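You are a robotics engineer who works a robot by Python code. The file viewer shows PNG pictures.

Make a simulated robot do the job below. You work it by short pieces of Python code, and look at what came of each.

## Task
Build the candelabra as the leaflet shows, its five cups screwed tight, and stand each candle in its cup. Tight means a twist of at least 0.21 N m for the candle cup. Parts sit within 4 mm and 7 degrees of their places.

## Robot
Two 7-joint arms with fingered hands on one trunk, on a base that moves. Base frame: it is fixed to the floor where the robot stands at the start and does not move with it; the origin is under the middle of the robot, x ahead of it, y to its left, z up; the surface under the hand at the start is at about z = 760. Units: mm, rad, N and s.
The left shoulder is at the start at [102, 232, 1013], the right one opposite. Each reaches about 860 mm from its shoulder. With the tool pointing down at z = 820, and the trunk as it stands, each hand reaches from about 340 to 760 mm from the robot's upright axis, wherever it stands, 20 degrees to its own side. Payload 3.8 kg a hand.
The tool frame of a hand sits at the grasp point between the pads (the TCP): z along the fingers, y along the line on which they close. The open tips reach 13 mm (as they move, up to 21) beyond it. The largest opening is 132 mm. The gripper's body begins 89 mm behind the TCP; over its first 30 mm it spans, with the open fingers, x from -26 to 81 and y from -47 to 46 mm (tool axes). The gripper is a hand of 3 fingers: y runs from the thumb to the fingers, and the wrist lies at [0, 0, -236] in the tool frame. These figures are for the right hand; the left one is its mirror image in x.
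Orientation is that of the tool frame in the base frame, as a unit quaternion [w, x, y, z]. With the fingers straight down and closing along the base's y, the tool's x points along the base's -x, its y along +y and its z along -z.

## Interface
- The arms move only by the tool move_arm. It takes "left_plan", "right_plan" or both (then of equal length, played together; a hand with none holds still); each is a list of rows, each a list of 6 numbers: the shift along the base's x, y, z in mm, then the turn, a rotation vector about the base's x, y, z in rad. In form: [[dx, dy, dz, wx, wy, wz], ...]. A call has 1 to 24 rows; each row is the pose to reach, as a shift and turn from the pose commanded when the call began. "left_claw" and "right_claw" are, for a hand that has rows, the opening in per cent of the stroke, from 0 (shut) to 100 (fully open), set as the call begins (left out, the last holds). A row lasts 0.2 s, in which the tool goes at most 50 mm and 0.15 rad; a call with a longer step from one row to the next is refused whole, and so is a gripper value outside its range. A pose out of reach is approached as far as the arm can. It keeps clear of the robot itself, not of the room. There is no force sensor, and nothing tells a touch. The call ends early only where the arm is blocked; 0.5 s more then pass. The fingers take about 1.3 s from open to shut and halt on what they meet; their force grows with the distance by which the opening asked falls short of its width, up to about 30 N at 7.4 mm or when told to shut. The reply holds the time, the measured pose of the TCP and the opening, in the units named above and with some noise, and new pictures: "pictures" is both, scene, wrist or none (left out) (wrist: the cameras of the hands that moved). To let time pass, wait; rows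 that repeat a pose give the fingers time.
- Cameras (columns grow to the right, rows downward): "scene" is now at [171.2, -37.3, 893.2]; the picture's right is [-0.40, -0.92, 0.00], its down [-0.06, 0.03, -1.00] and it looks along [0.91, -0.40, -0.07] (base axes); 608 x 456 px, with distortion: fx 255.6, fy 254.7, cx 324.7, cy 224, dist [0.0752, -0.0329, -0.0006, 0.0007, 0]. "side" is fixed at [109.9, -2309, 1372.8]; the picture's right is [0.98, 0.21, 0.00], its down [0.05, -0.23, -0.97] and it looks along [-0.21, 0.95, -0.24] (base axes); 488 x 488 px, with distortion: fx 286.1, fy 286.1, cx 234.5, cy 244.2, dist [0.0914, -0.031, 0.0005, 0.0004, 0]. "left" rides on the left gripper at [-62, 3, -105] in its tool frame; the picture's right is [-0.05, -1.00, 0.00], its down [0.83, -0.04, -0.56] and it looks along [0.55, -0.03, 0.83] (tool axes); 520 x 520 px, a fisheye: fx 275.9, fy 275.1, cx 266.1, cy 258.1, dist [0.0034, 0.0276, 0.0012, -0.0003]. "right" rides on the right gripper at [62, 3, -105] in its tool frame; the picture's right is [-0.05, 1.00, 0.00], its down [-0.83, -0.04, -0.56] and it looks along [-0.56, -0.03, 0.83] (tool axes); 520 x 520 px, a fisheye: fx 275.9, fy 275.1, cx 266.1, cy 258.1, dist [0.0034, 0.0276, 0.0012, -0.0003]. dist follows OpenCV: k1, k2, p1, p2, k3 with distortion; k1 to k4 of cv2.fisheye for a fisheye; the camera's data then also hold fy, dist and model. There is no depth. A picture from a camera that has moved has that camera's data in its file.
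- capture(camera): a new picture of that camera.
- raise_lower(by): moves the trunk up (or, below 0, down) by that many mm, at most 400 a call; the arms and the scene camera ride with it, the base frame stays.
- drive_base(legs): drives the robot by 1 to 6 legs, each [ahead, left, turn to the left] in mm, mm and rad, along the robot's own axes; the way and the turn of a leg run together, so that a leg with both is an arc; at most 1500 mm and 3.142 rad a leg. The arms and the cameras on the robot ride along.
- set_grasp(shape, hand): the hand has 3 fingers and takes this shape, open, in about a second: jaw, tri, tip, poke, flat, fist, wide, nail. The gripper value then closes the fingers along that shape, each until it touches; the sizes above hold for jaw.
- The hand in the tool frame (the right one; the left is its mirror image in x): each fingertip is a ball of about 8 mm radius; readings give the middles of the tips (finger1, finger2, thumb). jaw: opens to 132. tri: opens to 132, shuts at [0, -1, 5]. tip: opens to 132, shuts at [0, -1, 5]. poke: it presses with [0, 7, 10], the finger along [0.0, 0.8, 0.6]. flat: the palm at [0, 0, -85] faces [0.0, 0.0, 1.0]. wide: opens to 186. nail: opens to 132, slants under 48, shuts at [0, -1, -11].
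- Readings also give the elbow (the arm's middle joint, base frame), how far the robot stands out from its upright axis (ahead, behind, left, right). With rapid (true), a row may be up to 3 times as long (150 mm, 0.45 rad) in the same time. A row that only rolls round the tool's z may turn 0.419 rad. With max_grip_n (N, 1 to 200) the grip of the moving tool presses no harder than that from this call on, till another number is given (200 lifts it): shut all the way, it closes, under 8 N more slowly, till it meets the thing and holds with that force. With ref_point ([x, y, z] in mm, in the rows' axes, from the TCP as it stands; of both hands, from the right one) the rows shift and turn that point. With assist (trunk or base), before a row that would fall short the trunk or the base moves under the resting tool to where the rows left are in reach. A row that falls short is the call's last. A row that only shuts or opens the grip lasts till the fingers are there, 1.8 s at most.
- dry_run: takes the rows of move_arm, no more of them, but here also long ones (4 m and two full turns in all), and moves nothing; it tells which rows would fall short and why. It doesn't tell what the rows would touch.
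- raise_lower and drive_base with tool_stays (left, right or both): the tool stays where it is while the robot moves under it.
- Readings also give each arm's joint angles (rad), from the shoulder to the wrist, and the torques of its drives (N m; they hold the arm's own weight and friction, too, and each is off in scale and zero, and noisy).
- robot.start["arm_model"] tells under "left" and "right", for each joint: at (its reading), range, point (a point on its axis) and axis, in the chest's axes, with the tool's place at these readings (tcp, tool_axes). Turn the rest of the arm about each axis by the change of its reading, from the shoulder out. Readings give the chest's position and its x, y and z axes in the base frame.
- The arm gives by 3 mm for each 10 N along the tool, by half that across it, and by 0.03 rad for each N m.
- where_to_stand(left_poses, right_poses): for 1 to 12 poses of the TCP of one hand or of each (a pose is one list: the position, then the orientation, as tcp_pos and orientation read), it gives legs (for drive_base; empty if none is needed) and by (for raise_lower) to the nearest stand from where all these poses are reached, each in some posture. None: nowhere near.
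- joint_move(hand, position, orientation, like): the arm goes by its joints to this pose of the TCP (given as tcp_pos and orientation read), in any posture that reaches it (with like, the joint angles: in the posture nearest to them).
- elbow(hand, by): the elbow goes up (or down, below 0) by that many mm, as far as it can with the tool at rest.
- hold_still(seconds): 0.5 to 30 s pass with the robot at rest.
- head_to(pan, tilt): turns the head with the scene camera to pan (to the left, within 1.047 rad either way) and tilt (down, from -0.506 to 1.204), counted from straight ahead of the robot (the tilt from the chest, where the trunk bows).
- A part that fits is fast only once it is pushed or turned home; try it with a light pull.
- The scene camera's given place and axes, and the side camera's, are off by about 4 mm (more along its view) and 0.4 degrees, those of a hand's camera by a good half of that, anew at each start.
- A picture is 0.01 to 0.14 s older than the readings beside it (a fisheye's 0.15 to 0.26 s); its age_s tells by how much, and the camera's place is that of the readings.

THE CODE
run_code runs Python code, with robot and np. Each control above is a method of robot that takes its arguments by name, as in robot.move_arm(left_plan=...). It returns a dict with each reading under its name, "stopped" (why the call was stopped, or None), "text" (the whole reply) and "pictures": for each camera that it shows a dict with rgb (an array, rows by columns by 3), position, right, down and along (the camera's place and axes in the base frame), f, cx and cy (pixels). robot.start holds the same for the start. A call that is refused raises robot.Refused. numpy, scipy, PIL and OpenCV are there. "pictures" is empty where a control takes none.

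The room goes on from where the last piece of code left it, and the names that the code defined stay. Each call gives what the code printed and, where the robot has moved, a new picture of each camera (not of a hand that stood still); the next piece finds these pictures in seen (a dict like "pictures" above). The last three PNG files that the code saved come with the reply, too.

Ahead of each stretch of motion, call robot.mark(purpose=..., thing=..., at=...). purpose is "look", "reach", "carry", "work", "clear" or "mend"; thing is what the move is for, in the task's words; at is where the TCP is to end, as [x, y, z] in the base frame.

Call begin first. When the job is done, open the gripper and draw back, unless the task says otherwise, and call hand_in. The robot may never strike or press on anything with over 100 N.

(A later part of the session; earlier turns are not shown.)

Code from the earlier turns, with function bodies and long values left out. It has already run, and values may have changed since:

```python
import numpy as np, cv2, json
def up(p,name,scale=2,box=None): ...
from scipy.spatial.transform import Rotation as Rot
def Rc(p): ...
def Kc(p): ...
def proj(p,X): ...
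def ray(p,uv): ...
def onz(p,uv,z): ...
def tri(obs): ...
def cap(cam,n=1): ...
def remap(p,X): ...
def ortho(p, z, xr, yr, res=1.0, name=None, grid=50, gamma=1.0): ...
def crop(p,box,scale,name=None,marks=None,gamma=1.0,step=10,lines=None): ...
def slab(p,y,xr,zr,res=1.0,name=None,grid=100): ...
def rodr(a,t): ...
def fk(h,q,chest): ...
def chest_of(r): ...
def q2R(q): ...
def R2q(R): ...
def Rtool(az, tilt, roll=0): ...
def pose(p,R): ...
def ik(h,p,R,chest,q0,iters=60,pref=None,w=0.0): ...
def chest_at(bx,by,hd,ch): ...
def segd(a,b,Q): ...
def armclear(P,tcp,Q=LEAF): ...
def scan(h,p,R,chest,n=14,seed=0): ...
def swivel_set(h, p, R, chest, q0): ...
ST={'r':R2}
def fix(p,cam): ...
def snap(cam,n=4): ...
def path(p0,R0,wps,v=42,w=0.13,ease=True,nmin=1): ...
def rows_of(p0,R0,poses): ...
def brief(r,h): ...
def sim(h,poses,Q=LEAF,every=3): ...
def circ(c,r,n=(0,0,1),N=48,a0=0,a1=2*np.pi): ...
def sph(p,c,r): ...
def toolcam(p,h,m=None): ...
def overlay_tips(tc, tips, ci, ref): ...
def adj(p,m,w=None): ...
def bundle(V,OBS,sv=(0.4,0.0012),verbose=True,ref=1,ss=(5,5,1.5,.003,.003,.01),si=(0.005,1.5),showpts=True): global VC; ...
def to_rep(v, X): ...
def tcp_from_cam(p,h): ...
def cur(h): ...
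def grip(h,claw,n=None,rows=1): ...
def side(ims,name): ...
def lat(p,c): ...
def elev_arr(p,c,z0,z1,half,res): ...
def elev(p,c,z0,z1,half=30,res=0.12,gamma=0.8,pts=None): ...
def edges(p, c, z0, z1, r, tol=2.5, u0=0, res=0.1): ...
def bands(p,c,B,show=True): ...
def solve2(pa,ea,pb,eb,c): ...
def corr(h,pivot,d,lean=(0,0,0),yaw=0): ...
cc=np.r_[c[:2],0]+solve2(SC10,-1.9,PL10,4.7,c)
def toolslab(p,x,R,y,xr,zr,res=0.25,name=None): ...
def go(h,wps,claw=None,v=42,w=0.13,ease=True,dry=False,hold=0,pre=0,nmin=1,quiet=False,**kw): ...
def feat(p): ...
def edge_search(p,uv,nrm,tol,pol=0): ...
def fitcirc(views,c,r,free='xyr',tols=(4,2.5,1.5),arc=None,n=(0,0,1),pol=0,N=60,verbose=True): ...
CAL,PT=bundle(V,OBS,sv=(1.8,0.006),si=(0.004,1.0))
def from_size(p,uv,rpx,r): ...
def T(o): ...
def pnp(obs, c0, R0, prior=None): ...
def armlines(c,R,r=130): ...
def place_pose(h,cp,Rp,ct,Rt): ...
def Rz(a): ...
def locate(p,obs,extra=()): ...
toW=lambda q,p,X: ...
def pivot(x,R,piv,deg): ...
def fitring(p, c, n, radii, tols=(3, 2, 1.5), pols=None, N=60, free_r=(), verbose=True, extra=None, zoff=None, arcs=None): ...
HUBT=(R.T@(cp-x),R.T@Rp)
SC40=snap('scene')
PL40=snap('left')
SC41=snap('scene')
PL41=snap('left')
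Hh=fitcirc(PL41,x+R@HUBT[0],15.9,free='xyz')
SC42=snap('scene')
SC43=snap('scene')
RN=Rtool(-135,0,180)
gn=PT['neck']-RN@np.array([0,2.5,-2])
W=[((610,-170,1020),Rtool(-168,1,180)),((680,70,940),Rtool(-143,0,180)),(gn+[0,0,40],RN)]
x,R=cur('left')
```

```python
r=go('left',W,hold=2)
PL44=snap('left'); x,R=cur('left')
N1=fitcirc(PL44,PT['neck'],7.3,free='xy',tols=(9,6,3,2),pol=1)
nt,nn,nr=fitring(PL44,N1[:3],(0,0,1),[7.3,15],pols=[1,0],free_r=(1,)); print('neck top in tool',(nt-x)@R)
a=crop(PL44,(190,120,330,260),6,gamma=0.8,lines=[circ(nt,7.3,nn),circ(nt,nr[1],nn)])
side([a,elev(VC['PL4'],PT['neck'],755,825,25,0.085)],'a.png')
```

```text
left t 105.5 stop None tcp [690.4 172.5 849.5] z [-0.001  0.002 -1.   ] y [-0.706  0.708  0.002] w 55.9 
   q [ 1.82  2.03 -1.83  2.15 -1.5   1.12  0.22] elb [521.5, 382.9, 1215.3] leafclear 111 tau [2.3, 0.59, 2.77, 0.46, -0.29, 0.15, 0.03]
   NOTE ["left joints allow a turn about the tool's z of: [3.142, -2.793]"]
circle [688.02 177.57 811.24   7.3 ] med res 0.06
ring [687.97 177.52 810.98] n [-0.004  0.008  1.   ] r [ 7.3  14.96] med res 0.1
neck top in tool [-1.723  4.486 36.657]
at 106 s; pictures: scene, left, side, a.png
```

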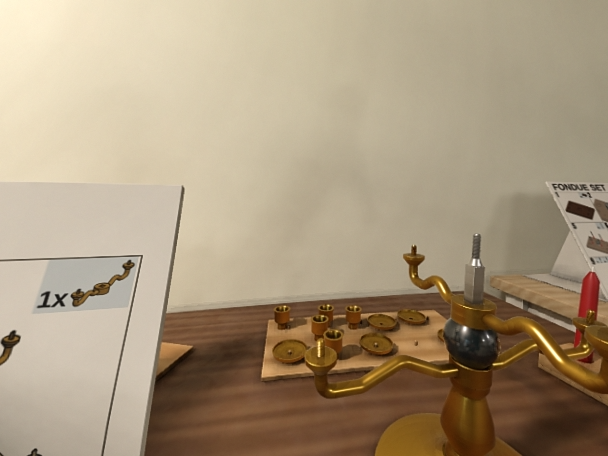

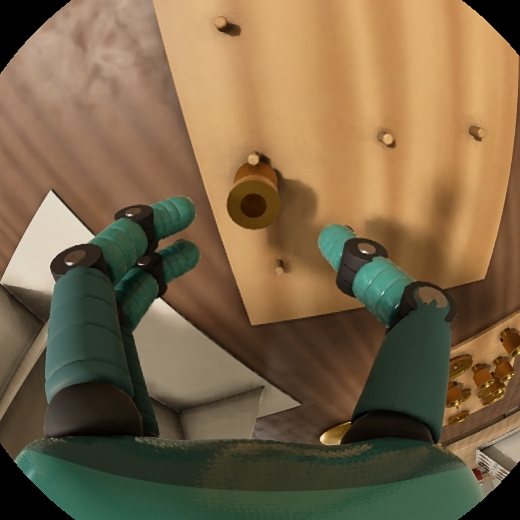

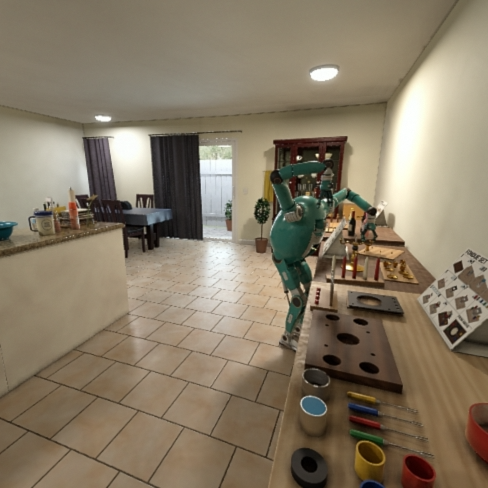

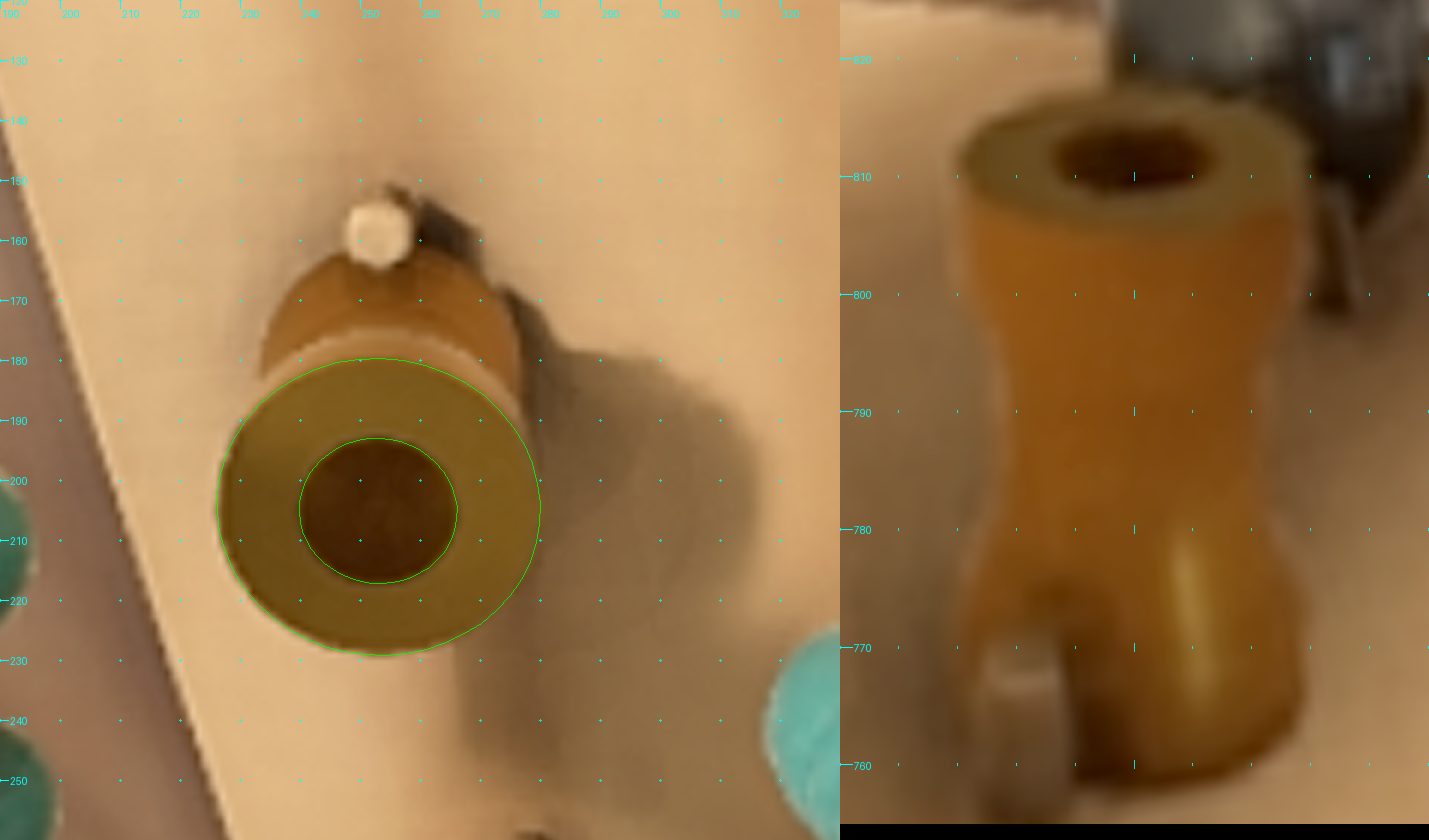

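```python
def ringfit_in_hand(p,h,t_guess,radii,pols,tols=(6,4,2.5,1.5),z=None):
    x,R=tcp_from_cam(p,h); c0=x+R@np.array(t_guess,float)
    C=fitcirc(p,c0,radii[0],free='xy',tols=tols,pol=pols[0],verbose=False)
    c_,n_,r_=fitring(p,C[:3],(0,0,1),radii,pols=pols); t=(c_-x)@R; print('   in tool',t.round(2)); return c_,n_,t
tgt=nt-R@np.array([0.3,2.6,-1.5])
r=go('left',[(tgt,R)],v=15)
PL45=snap('left'); nt,nn,t_=ringfit_in_hand(PL45,'left',(0.3,2.6,-1.5),[7.3,14.96],[1,0])
if abs(t_[0])<2.2 and abs(t_[1]-2.6)<2.0 and -5<t_[2]<1:
    r=grip('left',0,18)
    robot.mark(purpose="carry",thing="neck",at=[502,-316,977])
    x,R=cur('left'); r=go('left',[(x+[0,0,45],R)],v=22); print(r['left_fingertips'])
PL46=snap('left'); nt,nn,NT=ringfit_in_hand(PL46,'left',t_,[7.3,14.96],[1,0])
crop(PL46,(180,160,330,310),5,'a.png',gamma=0.8,lines=[circ(nt,7.3,nn),circ(nt,14.96,nn),circ(nt-45.7*nn,14.96,nn)])
```

```text
left t 106.7 stop None tcp [690.7 176.3 812.3] z [ 0.001  0.003 -1.   ] y [-0.706  0.708  0.001] w 55.9 
   q [ 1.74  1.98 -1.88  2.13 -1.56  1.    0.24] elb [533.3, 375.3, 1207.2] leafclear 107 tau [1.72, 1.62, 2.03, 0.56, -0.28, -0.04, 0.04]
   NOTE ["left joints allow a turn about the tool's z of: [3.142, -2.618]"]
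ring [688.53 176.5  811.56] n [-0.005  0.001  1.   ] r [ 7.3  14.96] med res 0.09
   in tool [1.45 1.42 0.56]
left t 108.6 stop None tcp [690.5 176.3 812.2] z [ 0.     0.004 -1.   ] y [-0.706  0.708  0.003] w 21.2 
   q [ 1.74  1.98 -1.88  2.13 -1.56  1.    0.24] elb [533.3, 375.3, 1207.2] leafclear 107 tau [1.85, 1.65, 2.35, 0.22, -0.22, 0.1, 0.0]
   NOTE ["left joints allow a turn about the tool's z of: [3.142, -2.618]"]
   tips [[-11.7, 16.7, 5.4], [12.5, 18.4, 4.9], [-0.4, -20.0, 4.1]]
left t 109.8 stop None tcp [689.5 176.6 855.9] z [ 0.     0.004 -1.   ] y [-0.706  0.708  0.003] w 20.5 
   q [ 1.79  2.05 -1.78  2.16 -1.48  1.14  0.2 ] elb [515.7, 385.4, 1214.7] leafclear 113 tau [2.01, 1.11, 2.79, -0.23, -0.15, 0.06, -0.05]
   NOTE ["left joints allow a turn about the tool's z of: [3.142, -2.793]"]
[[-11.7, 16.7, 5.4], [11.8, 18.1, 5.2], [0.5, -17.6, 3.7]]
ring [684.81 178.45 855.86] n [-0.023 -0.01   1.   ] r [ 7.3  14.96] med res 0.11
   in tool [ 1.47  3.26 -0.31]
at 110 s; pictures: scene, left, side, a.png
```

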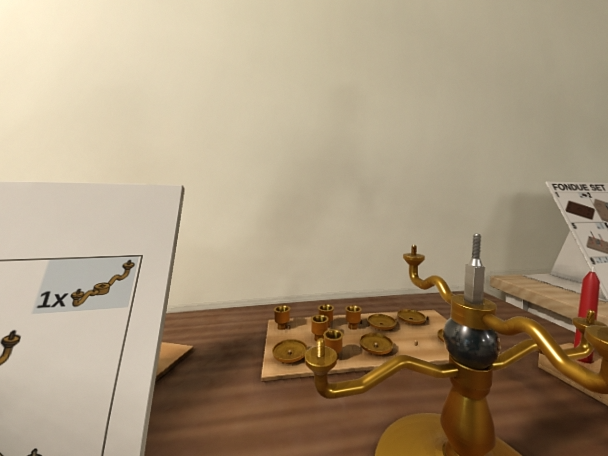

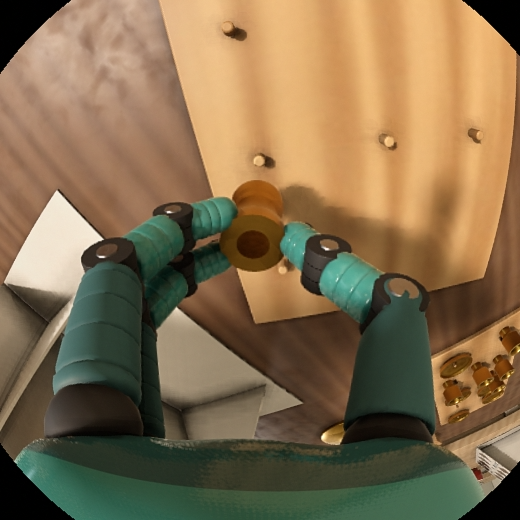

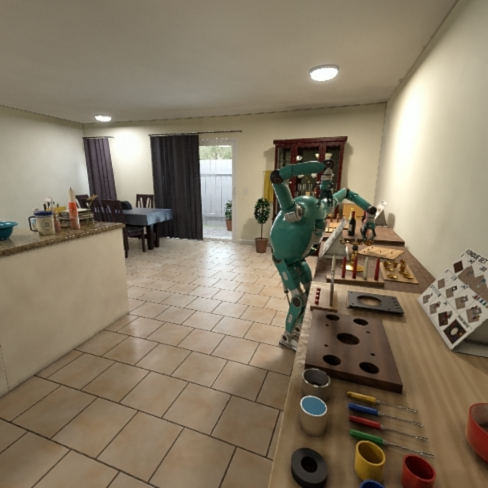

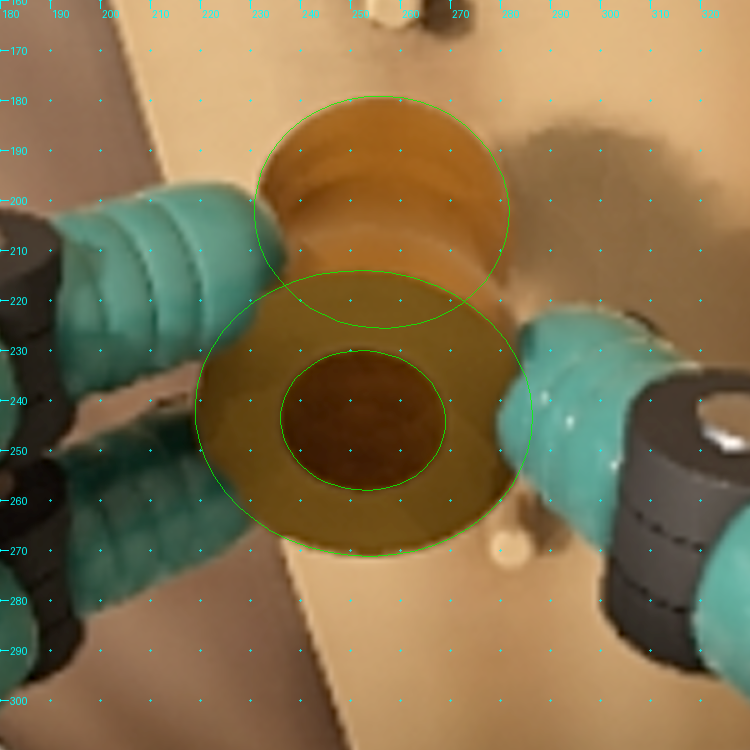

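```python
import inspect
ps=snap('scene',2); pl=snap('left',2)
up(ps,'a.png',2); up(pl,'b.png',2)
```

```text
at 110 s; pictures: a.png, b.png
```

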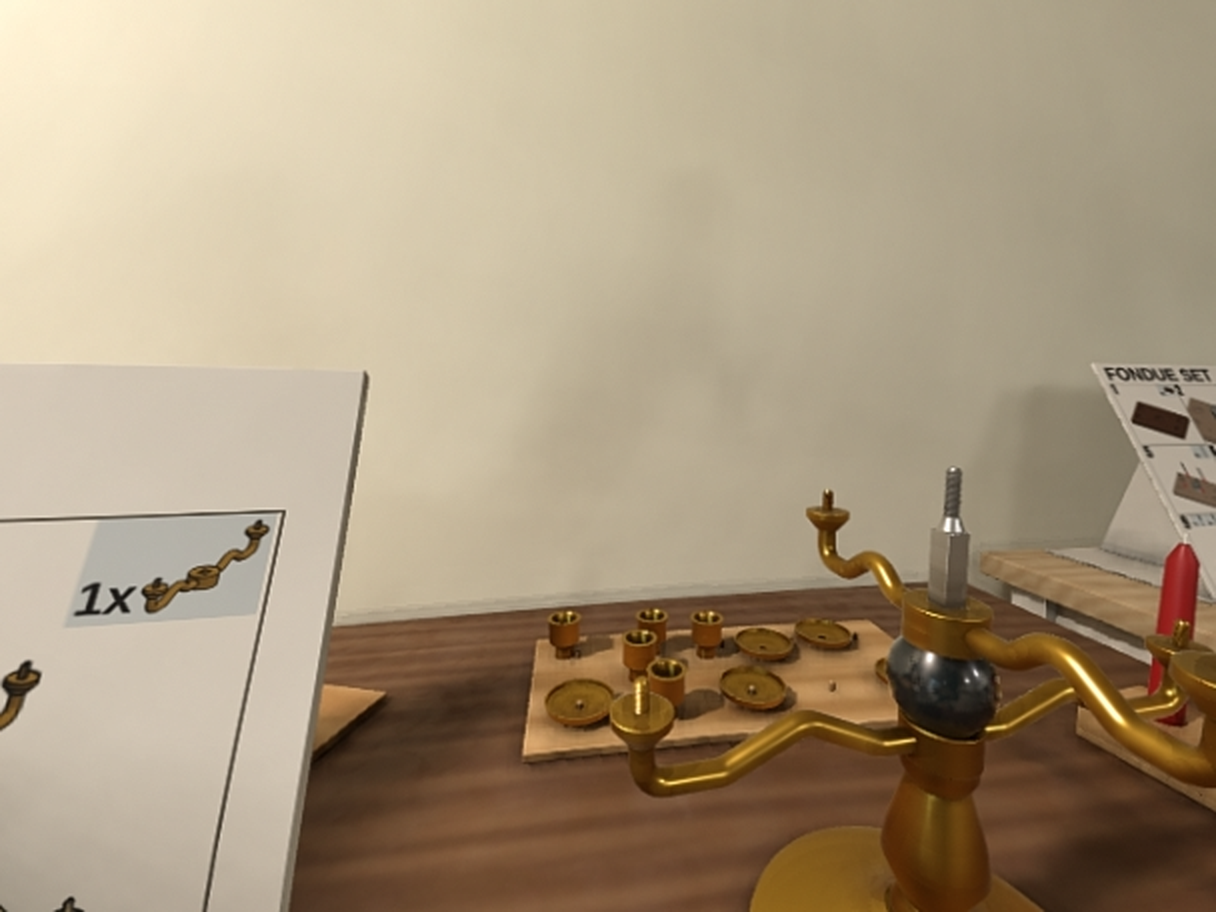

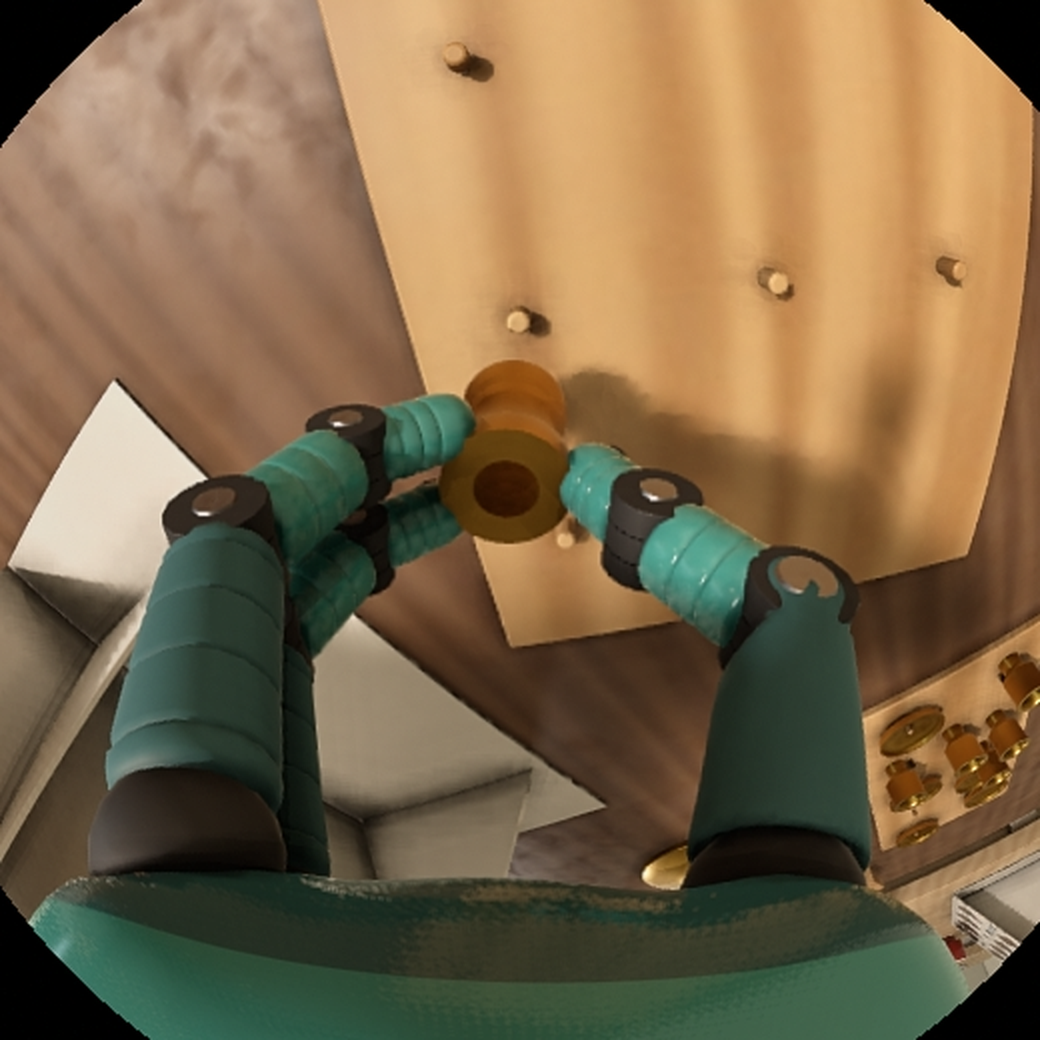

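```python
p0,R0=cur('left'); print(p0,R0)
# neck axis in tool
print('nn tool',nn@R0)
```

```text
[688.154 177.175 855.556] [[-0.708 -0.706  0.001]
 [-0.706  0.708  0.002]
 [-0.002  0.    -1.   ]]
nn tool [ 0.021  0.009 -1.   ]
at 110 s; pictures: none, as the robot has not moved
```

```python
p0,R0=cur('left')
Q=Rot.from_rotvec(np.cross(nn/np.linalg.norm(nn),[0,0,1.])).as_matrix()
R1=Q@R0
tgt=np.array([500.5,-316.5,1052.])
p1=tgt-R1@NT
print(p1,R1[:,2])
wps=[((680,60,955),R0),((590,-190,1055),R1),(p1+[8,12,6],R1),(p1,R1)]
_=go('left',wps,dry=True)
```

```text
[ 503.835 -317.777 1051.628] [-0.021 -0.008 -1.   ]
0 [688. 162. 871.] [ 1.82  2.04 -1.75  2.18 -1.47  1.19  0.24] elb [ 519.  384. 1216.] clr 112 err 0.0 0.0
3 [681.  71. 948.] [ 1.98  1.85 -1.57  2.18 -1.33  1.43  0.49] elb [ 566.  345. 1221.] clr 108 err 0.0 0.0
6 [ 659.  -31. 1005.] [ 2.12  1.56 -1.48  2.09 -1.21  1.54  0.74] elb [ 619.  265. 1239.] clr 107 err 0.0 0.0
9 [ 616. -135. 1046.] [ 2.23  1.23 -1.43  1.94 -1.13  1.59  0.95] elb [ 643.  164. 1263.] clr 111 err 0.0 0.0
12 [ 560. -239. 1057.] [ 2.31  0.89 -1.43  1.73 -1.11  1.57  1.1 ] elb [ 632.   53. 1277.] clr 115 err 0.0 0.0
15 [ 504. -318. 1052.] [ 2.35  0.61 -1.43  1.53 -1.1   1.55  1.17] elb [ 597.  -30. 1278.] clr 118 err 0.0 0.0
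16 rows every row is in reach
at 110 s; pictures: scene, side
```

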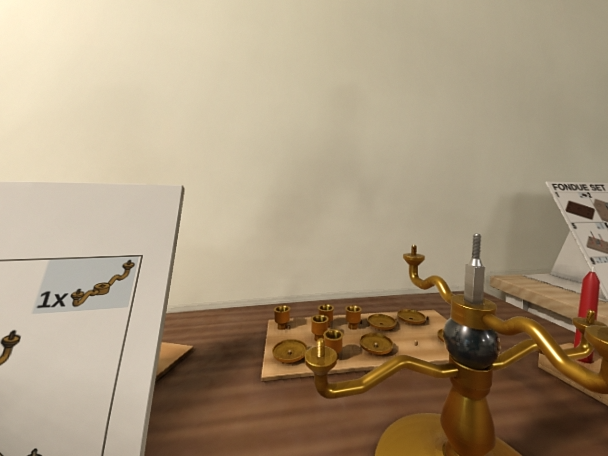

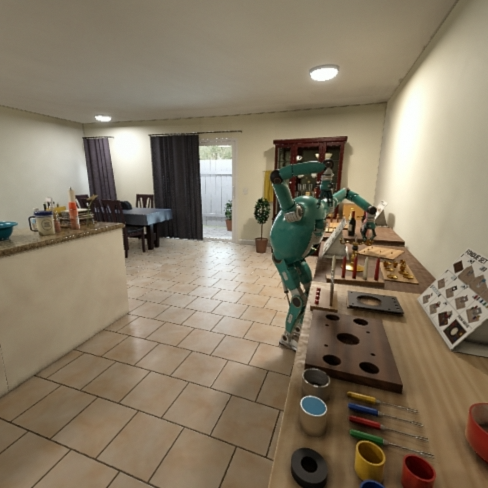

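```python
robot.mark(purpose='carry',thing='neck',at=[float(v) for v in p1-[0,0,74]])
r=go('left',wps,hold=3)
ps=snap('scene',4); pl=snap('left',4)
a=elev(ps,cc,925,1065,half=30,res=0.14); b=elev(pl,cc,925,1065,half=30,res=0.14)
side([a,b],'a.png'); up(pl,'b.png',2)
```

```text
left t 113.7 stop None tcp [ 503.8 -321.  1052.4] z [-0.022 -0.009 -1.   ] y [-0.707  0.707  0.009] w 20.4 
   q [ 2.38  0.61 -1.5   1.52 -1.06  1.5   1.14] elb [590.1, -30.5, 1292.1] leafclear 125 tau [12.1, 3.98, 3.13, -1.57, -0.18, -0.04, -0.01]
   NOTE ["left joints allow a turn about the tool's z of: [4.189, -2.443]"]
at 114 s; pictures: scene, left, side, a.png, b.png
```

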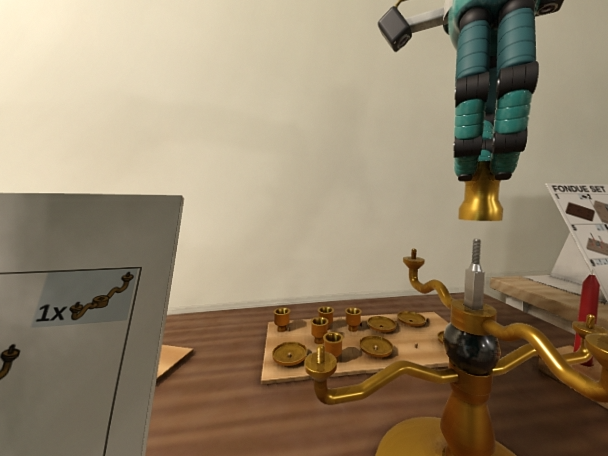

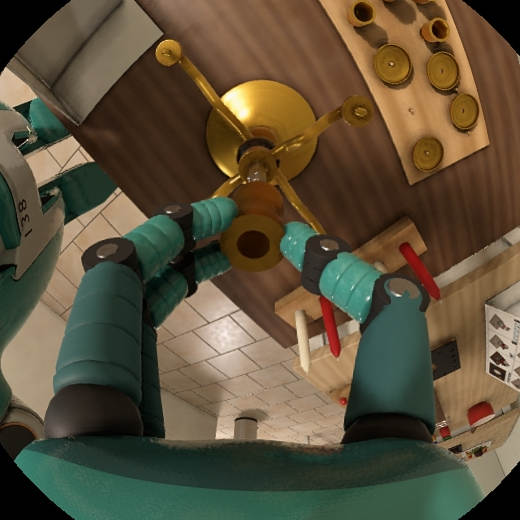

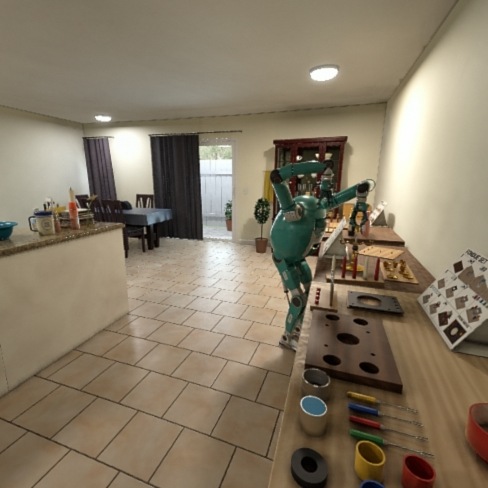

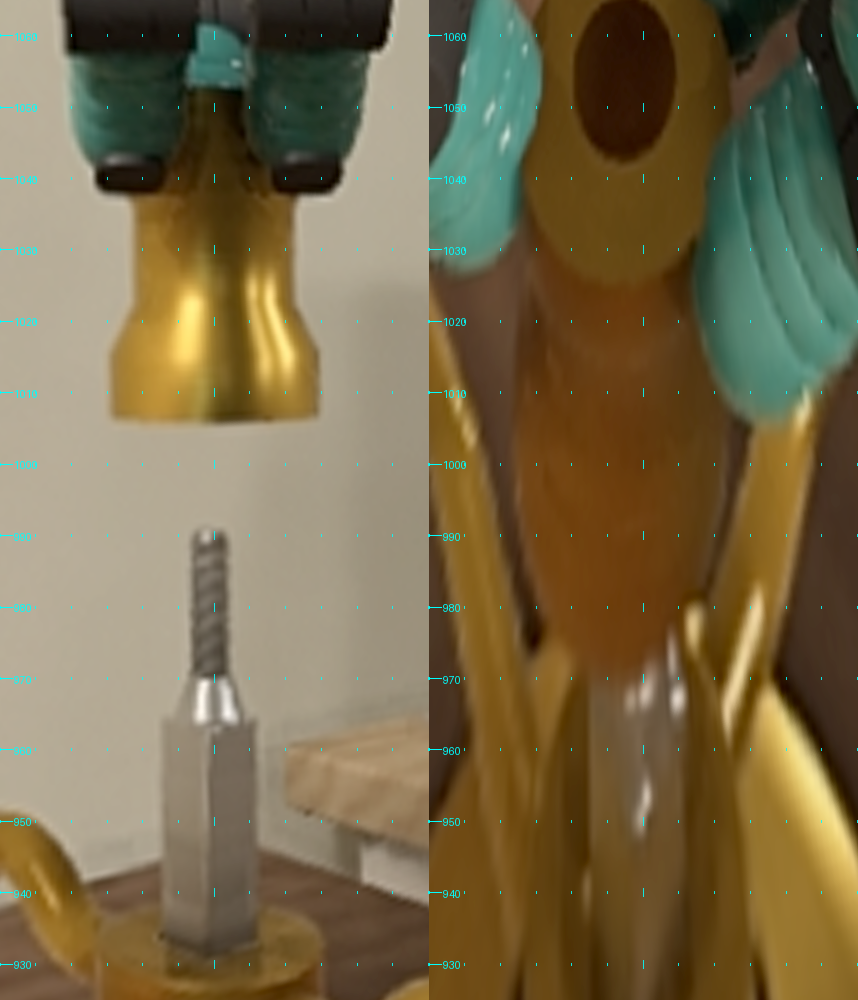

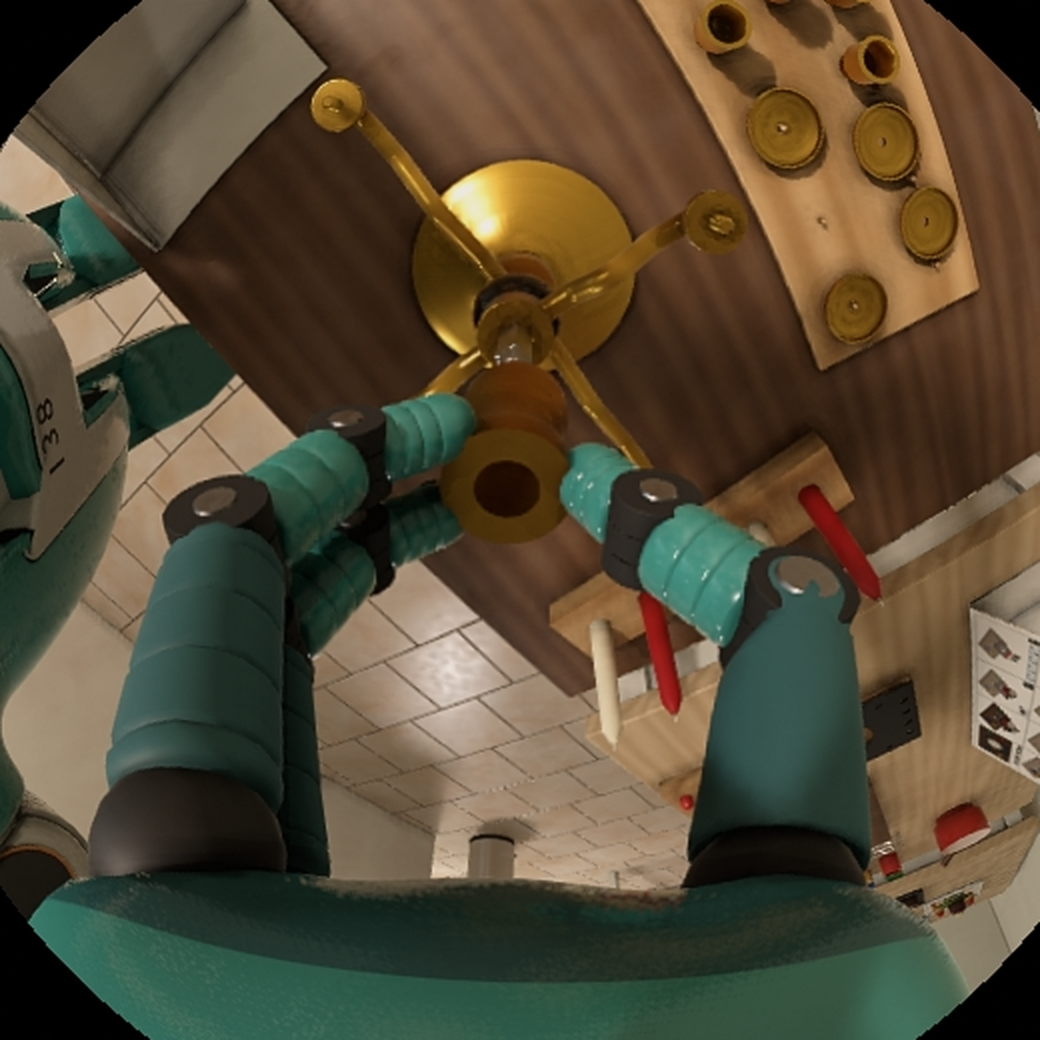

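```python
ps=snap('scene',6); pl=snap('left',6)
os_,pts=bands(ps,cc,[(940,958,6.6,2,-0.6),(973,987,2.7,1.5,-0.6),(1008,1014,14.7,2,0),(1024,1034,11.2,2,0)])
ol,ptl=bands(pl,cc,[(945,962,6.8,2,-1),(995,1010,14.7,2,-3)])
c_,n_,t_=ringfit_in_hand(pl,'left',NT,[14.96,7.3],[0,0])
side([elev(ps,cc,925,1065,pts=pts,res=0.14),elev(pl,cc,925,1065,pts=ptl,res=0.14)],'a.png')
print(lat(pl,cc)@(c_-cc))
```

```text
scene lat [-0.76 -0.65  0.  ] z949:-0.63(r6.6) z980:-0.64(r2.6) z1011:0.13(r14.6) z1029:-0.03(r11.2)
left lat [-0.65  0.76  0.  ] z954:-0.94(r6.6) z1002:-3.19(r14.8)
ring [ 500.63 -319.55 1053.08] n [0.007 0.013 1.   ] r [14.96  7.3 ] med res 0.08
   in tool [ 1.43  3.09 -0.31]
-2.6544847546150545
at 114 s; pictures: a.png
```

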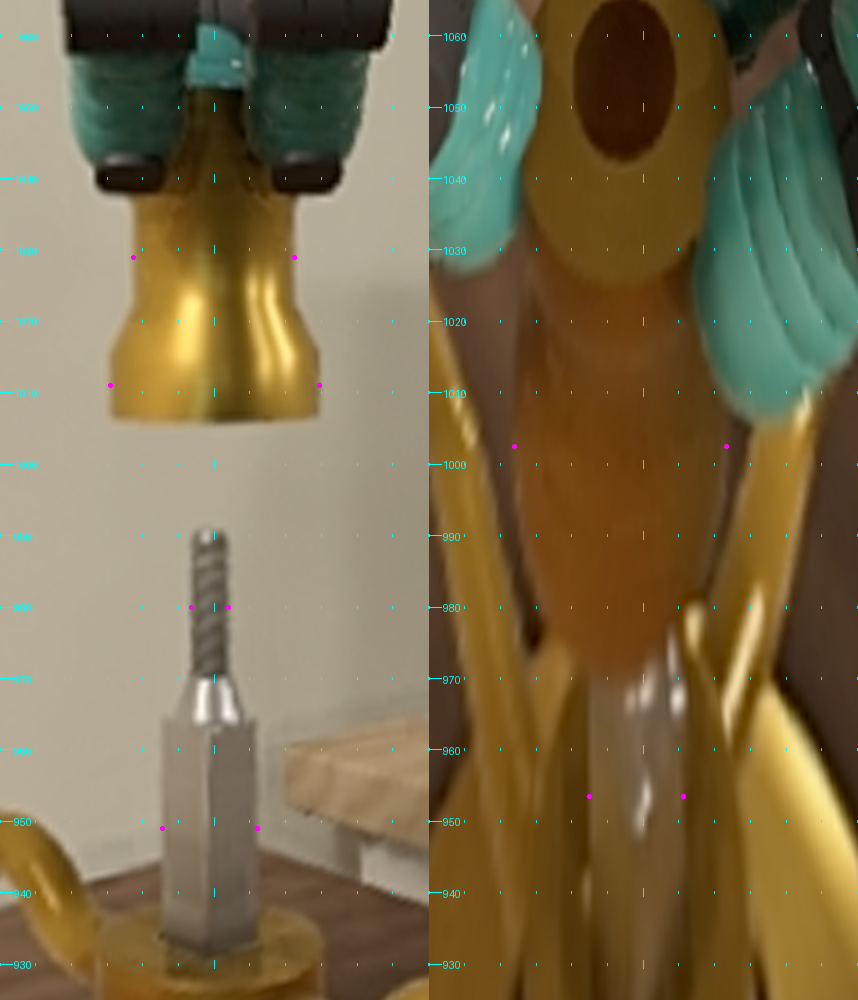

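```python
d=solve2(ps,-0.76,pl,2.25,cc); print(d)
P,R=corr('left',(500.5,-320,1007),d+[0,0,-38],lean=(0.002,0.013))
P0,R0=corr('left',(500.5,-320,1007),d+[0,0,-12],lean=(0.002,0.013))
r=go('left',[(P0,R0),(P,R)],v=14,hold=1)
ps=snap('scene',6); pl=snap('left',6)
os_,pts=bands(ps,cc,[(940,958,6.6,2,-0.6),(970,976,14.7,2,-0.6),(986,996,11.2,2,-0.6)])
ol,ptl=bands(pl,cc,[(957,972,14.7,2,-1)])
c_,n_,t_=ringfit_in_hand(pl,'left',NT,[14.96,7.3],[0,0])
side([elev(ps,cc,900,1040,pts=pts,res=0.14),elev(pl,cc,900,1040,pts=ptl,res=0.14)],'a.png')
print(lat(pl,cc)@(c_-cc))
```

```text
[-0.888  2.197  0.   ]
left t 115.0 stop None tcp [ 505.6 -317.1 1015.6] z [-0.025  0.007 -1.   ] y [-0.707  0.707  0.022] w 20.4 
   q [ 2.33  0.6  -1.53  1.56 -1.1   1.45  1.17] elb [596.1, -33.5, 1275.4] leafclear 120 tau [12.43, 3.89, 3.16, -1.43, -0.19, -0.01, 0.01]
   NOTE ["left joints allow a turn about the tool's z of: [4.189, -2.443]"]
scene lat [-0.76 -0.65  0.  ] z949:-0.62(r6.6) z973:-2.39(r15.0) z991:-2.28(r11.3)
left lat [-0.65  0.76  0.  ] z964:-0.50(r16.0)
ring [ 502.95 -315.21 1015.37] n [ 0.012 -0.004  1.   ] r [14.96  7.3 ] med res 0.1
   in tool [ 1.4   3.11 -0.36]
-0.8564388067628023
at 115 s; pictures: scene, left, side, a.png
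```

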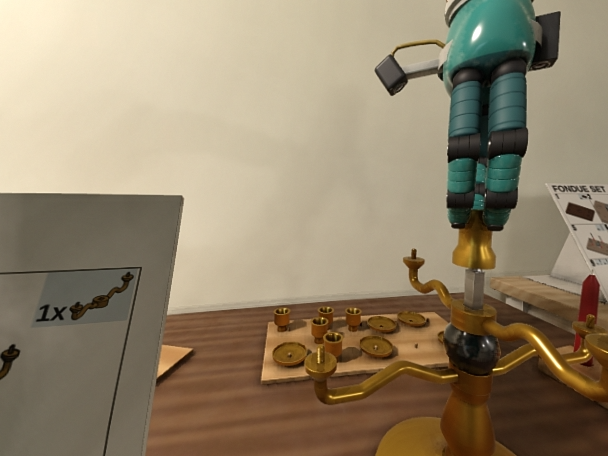

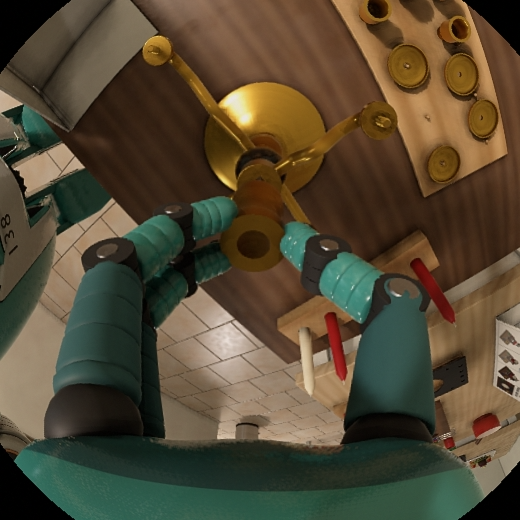

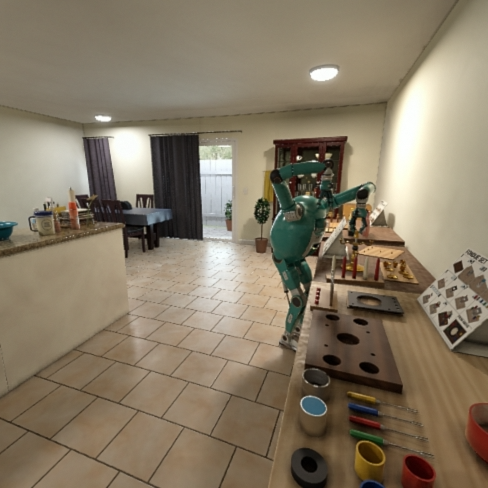

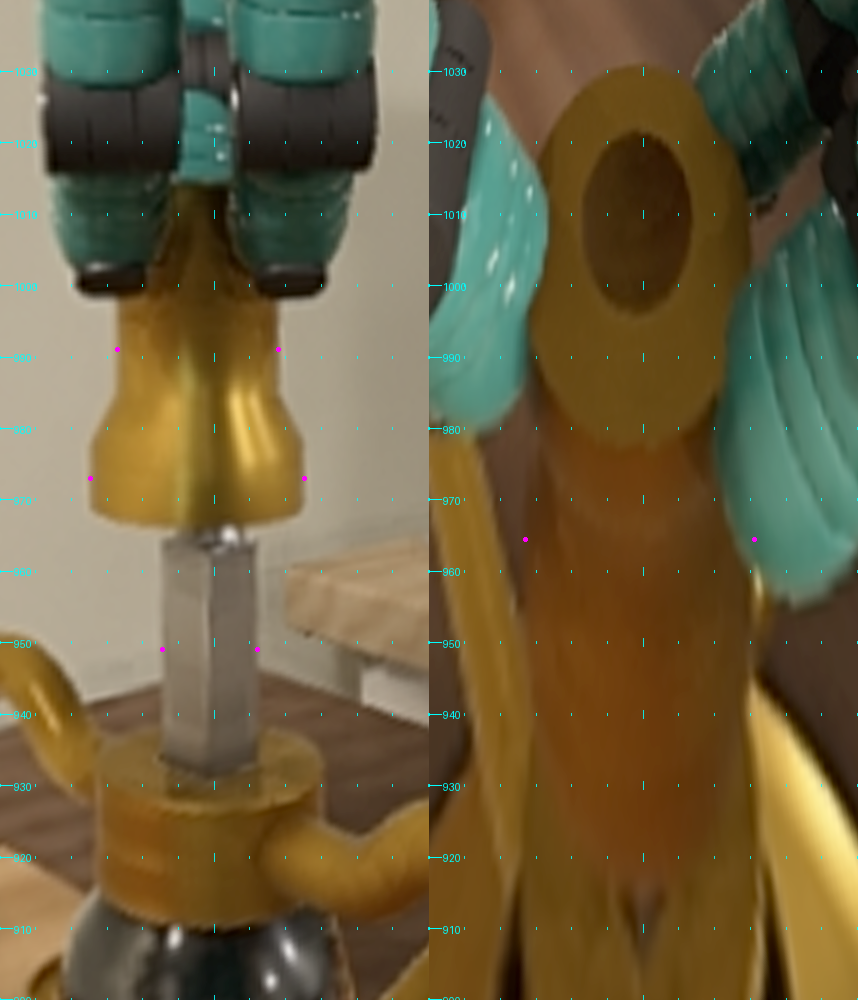

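```python
ol,ptl=bands(pl,cc,[(890,905,16.3,2,-0.5),(905,915,16.3,2,-0.5),(945,952,15,1.5,-0.7)])
C=fitcirc(pl,(500,-316,770),77.5,free='xyz',tols=(6,3,1.5),arc=None)
print(C, lat(pl,cc)@(np.array(C[:3])-cc))
side([elev(pl,cc,860,1000,pts=ptl,res=0.14),crop(pl,(200,70,340,280),4.7)],'a.png')
```

```text
left lat [-0.65  0.76  0.  ] z898:-0.01(r16.7) z910:-0.01(r17.0) z948:-0.22(r16.0)
circle [ 502.07 -315.46  766.14   77.5 ] med res 0.1
[ 502.074 -315.459  766.141   77.5  ] -0.4747924889247527
at 115 s; pictures: a.png
```

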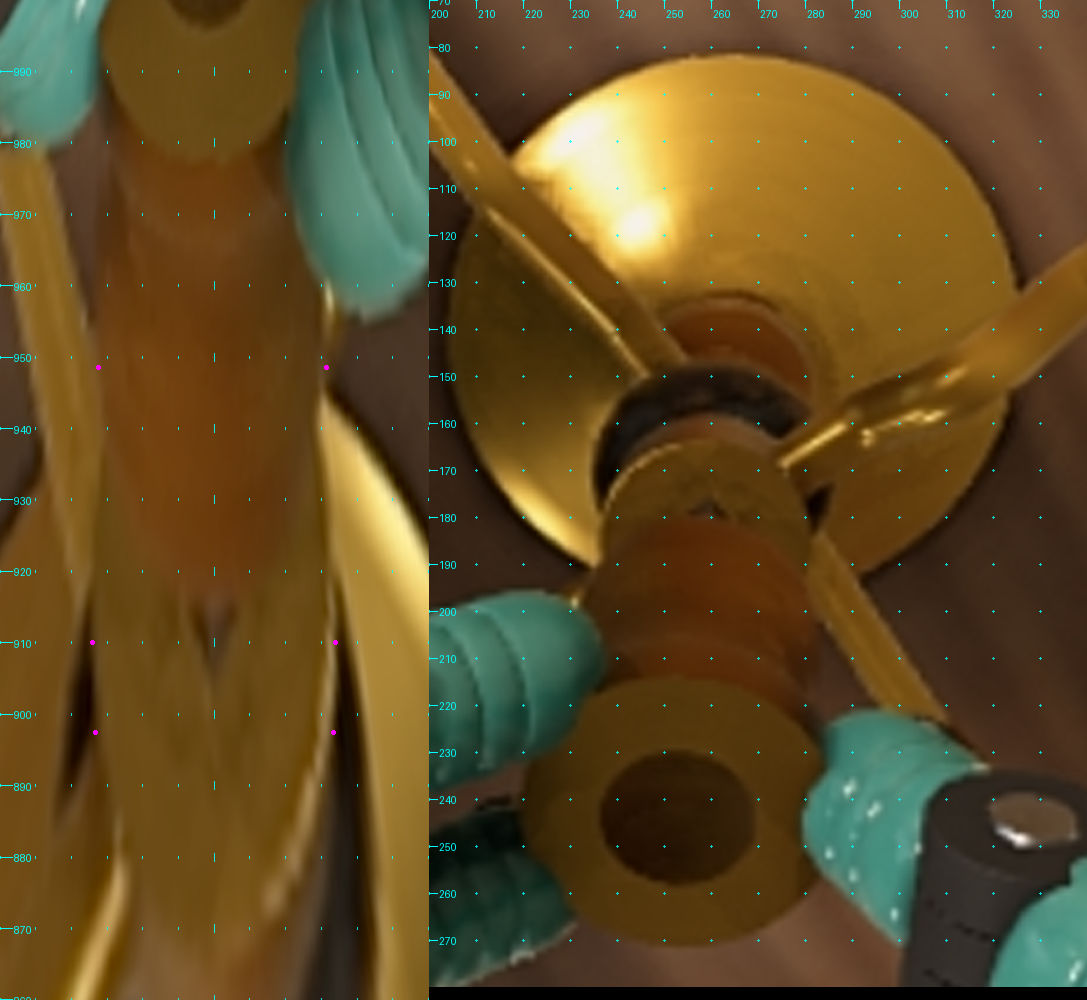

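```python
d=solve2(ps,1.77,pl,0.5,cc); print(d)
x,R=cur('left')
r=go('left',[(x+d+[0,0,-1],R),(x+d+[0,0,-12],R)],v=4,hold=0)
ps=snap('scene',6); pl=snap('left',6)
os_,pts=bands(ps,cc,[(938,948,6.6,2,-0.6),(958,964,14.7,2,-0.6),(974,984,11.2,2,-0.6)])
c_,n_,t_=ringfit_in_hand(pl,'left',NT,[14.96,7.3],[0,0])
side([elev(ps,cc,900,1040,pts=pts,res=0.14),elev(pl,cc,900,1040,res=0.14)],'a.png')
print(lat(pl,cc)@(c_-cc))
```

```text
[-1.672 -0.771  0.   ]
left t 116.5 stop None tcp [ 503.  -318.9 1000.7] z [-0.025  0.007 -1.   ] y [-0.707  0.707  0.022] w 20.5 
   q [ 2.31  0.59 -1.54  1.57 -1.12  1.43  1.18] elb [600.2, -35.1, 1269.8] leafclear 119 tau [12.46, 2.85, 3.09, -1.51, -0.04, 0.03, -0.04]
   NOTE ["left joints allow a turn about the tool's z of: [4.189, -2.443]"]
scene lat [-0.76 -0.65  0.  ] z943:-0.37(r6.4) z961:-0.02(r14.8) z979:0.15(r11.3)
ring [ 499.93 -316.68 1002.02] n [ 0.002 -0.001  1.   ] r [14.96  7.3 ] med res 0.1
   in tool [ 1.39  2.99 -0.46]
-0.012602284486611335
at 116 s; pictures: scene, left, side, a.png
```

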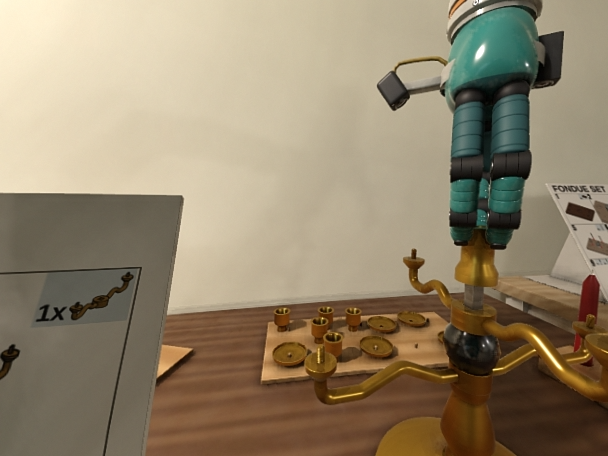

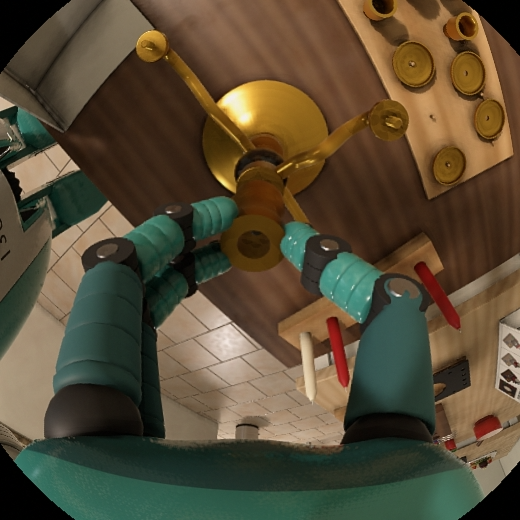

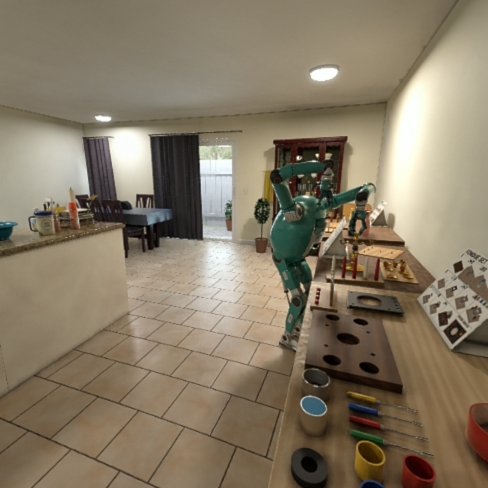

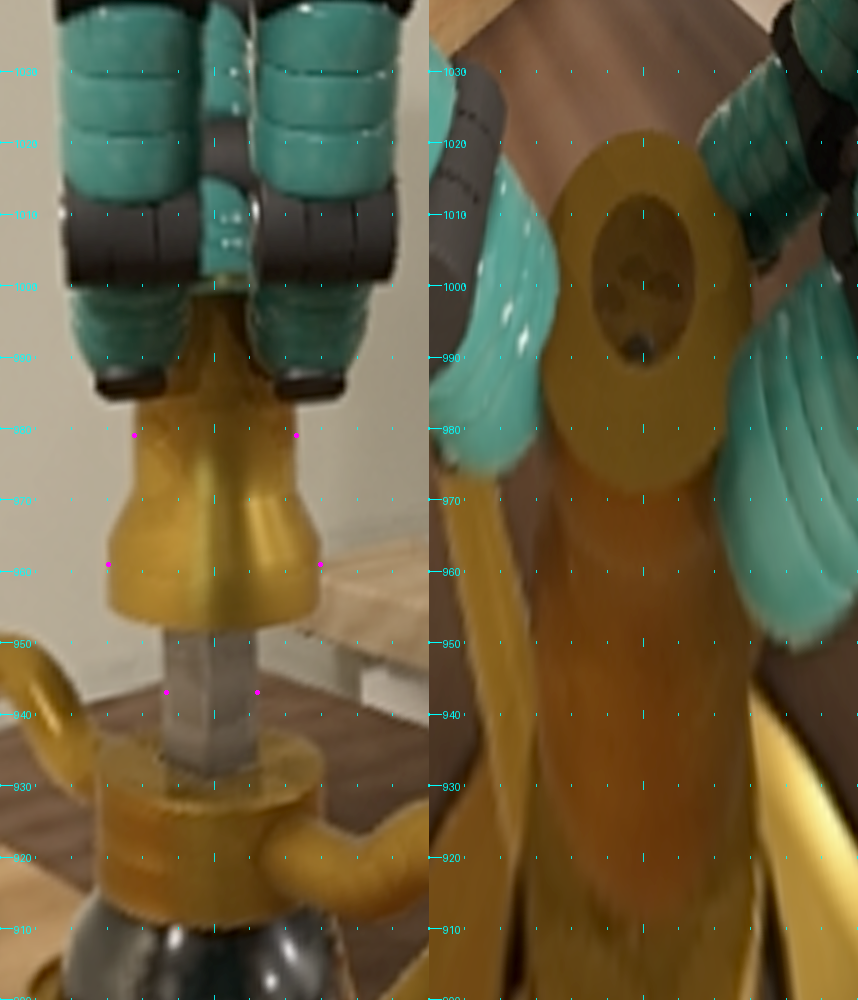

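```python
x,R=cur('left')
d=solve2(ps,-0.4,pl,0,cc)
r=go('left',[(x+d+[0,0,-22.3],R)],v=8)
ps=snap('scene',6); pl=snap('left',6)
os_,pts=bands(ps,cc,[(918,926,16,2,-0.6),(936,942,14.7,2,-0.6),(952,960,11.2,2,-0.6)])
c_,n_,t_=ringfit_in_hand(pl,'left',NT,[14.96,7.3],[0,0])
side([elev(ps,cc,890,1030,pts=pts,res=0.14),crop(pl,(190,130,330,330),5)],'a.png')
for h in ('left','right'):
    q=np.array(ST['r'][h+'_joint angles']); P=fk(h,q,chest_of(ST['r']))[2]; print(h,np.round(P))
    print([ (j['range']) for j in robot.start['arm_model'][h]['joints']] if 'joints' in robot.start['arm_model'][h] else robot.start['arm_model'][h])
```

```text
left t 117.7 stop None tcp [ 504.3 -318.5  978.4] z [-0.025  0.007 -1.   ] y [-0.707  0.707  0.022] w 20.5 
   q [ 2.29  0.58 -1.58  1.59 -1.14  1.37  1.18] elb [598.8, -38.8, 1263.7] leafclear 117 tau [12.3, 3.13, 3.05, -1.11, -0.02, 0.01, -0.02]
   NOTE ["left joints allow a turn about the tool's z of: [4.189, -2.618]"]
scene lat [-0.76 -0.65  0.  ] z922:0.10(r15.7) z939:-0.20(r15.1) z956:-0.12(r11.3)
ring [ 500.26 -317.54  979.07] n [-0.    -0.014  1.   ] r [14.96  7.3 ] med res 0.15
   in tool [ 1.25  2.95 -0.66]
left [[ 293.   84. 1118.]
 [ 345.  121. 1142.]
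 [ 425.   81. 1180.]
 [ 600.  -40. 1262.]
 [ 587. -138. 1255.]
 [ 509. -321. 1216.]
 [ 508. -320. 1161.]]
{'at': [2.43683, 0.70878, -1.21196, 1.32837, -1.272, 1.86279, -0.34296], 'range': [[-1.15192, 2.96706], [-0.40143, 2.56563], [-2.56563, 2.56563], [0.03491, 2.51327], [-2.86234, 2.86234], [-2.00713, 2.00713], [-3.00197, 3.00197]], 'point': [[20.0, 173.9, 0.0], [33.2, 232.3, 34.3], [90.7, 249.0, 110.3], [224.1, 259.4, 294.4], [252.5, 185.4, 354.9], [276.2, 2.8, 439.1], [305.7, 2.8, 392.7]], 'axis': [[0.0, -0.9553, -0.2955], [-0.7618, -0.1915, 0.6189], [-0.5945, -0.1732, -0.7853], [0.8037, -0.1601, -0.5731], [-0.117, 0.9018, -0.4159], [0.7941, 0.3364, 0.5061], [-0.5374, 0.0, 0.8433]], 'slides': [False, False, False, False, False, False, False], 'tcp': [403.2, 2.9, 239.8], 'tool_axes': [[-0.8433, -0.0002, -0.5374], [-0.0002, 1.0, -0.0001], [0.5374, 0.0, -0.8433]]}
right [[ 112. -213. 1118.]
 [  88. -278. 1117.]
 [  49. -330. 1188.]
 [ -16. -456. 1366.]
 [  75. -471. 1402.]
 [ 276. -468. 1427.]
 [ 276. -468. 1372.]]
{'at': [0.73426, 2.15339, 0.64141, 1.94709, -0.70721, 1.97309, 2.48465], 'range': [[-1.15192, 2.96706], [-0.40143, 2.56563], [-2.56563, 2.56563], [0.03491, 2.51327], [-2.86234, 2.86234], [-2.00713, 2.00713], [-3.00197, 3.00197]], 'point': [[20.0, -173.9, 0.0], [33.7, -241.4, 5.0], [15.6, -324.2, 51.6], [-20.4, -504.3, 186.0], [1.9, -453.7, 269.1], [55.3, -306.4, 397.2], [84.9, -306.4, 350.8]], 'axis': [[0.0, -0.9553, 0.2955], [-0.7423, -0.198, -0.6401], [-0.1869, -0.8563, 0.4816], [-0.9597, 0.2638, 0.0966], [0.2638, 0.7277, 0.6332], [-0.6667, 0.6119, -0.4255], [0.5382, 0.0003, -0.8428]], 'slides': [False, False, False, False, False, False, False], 'tcp': [182.5, -306.4, 198.0], 'tool_axes': [[-0.8428, 0.0016, -0.5382], [0.0012, 1.0, 0.0011], [0.5382, 0.0003, -0.8428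]]}
at 118 s; pictures: scene, left, side, a.png
```

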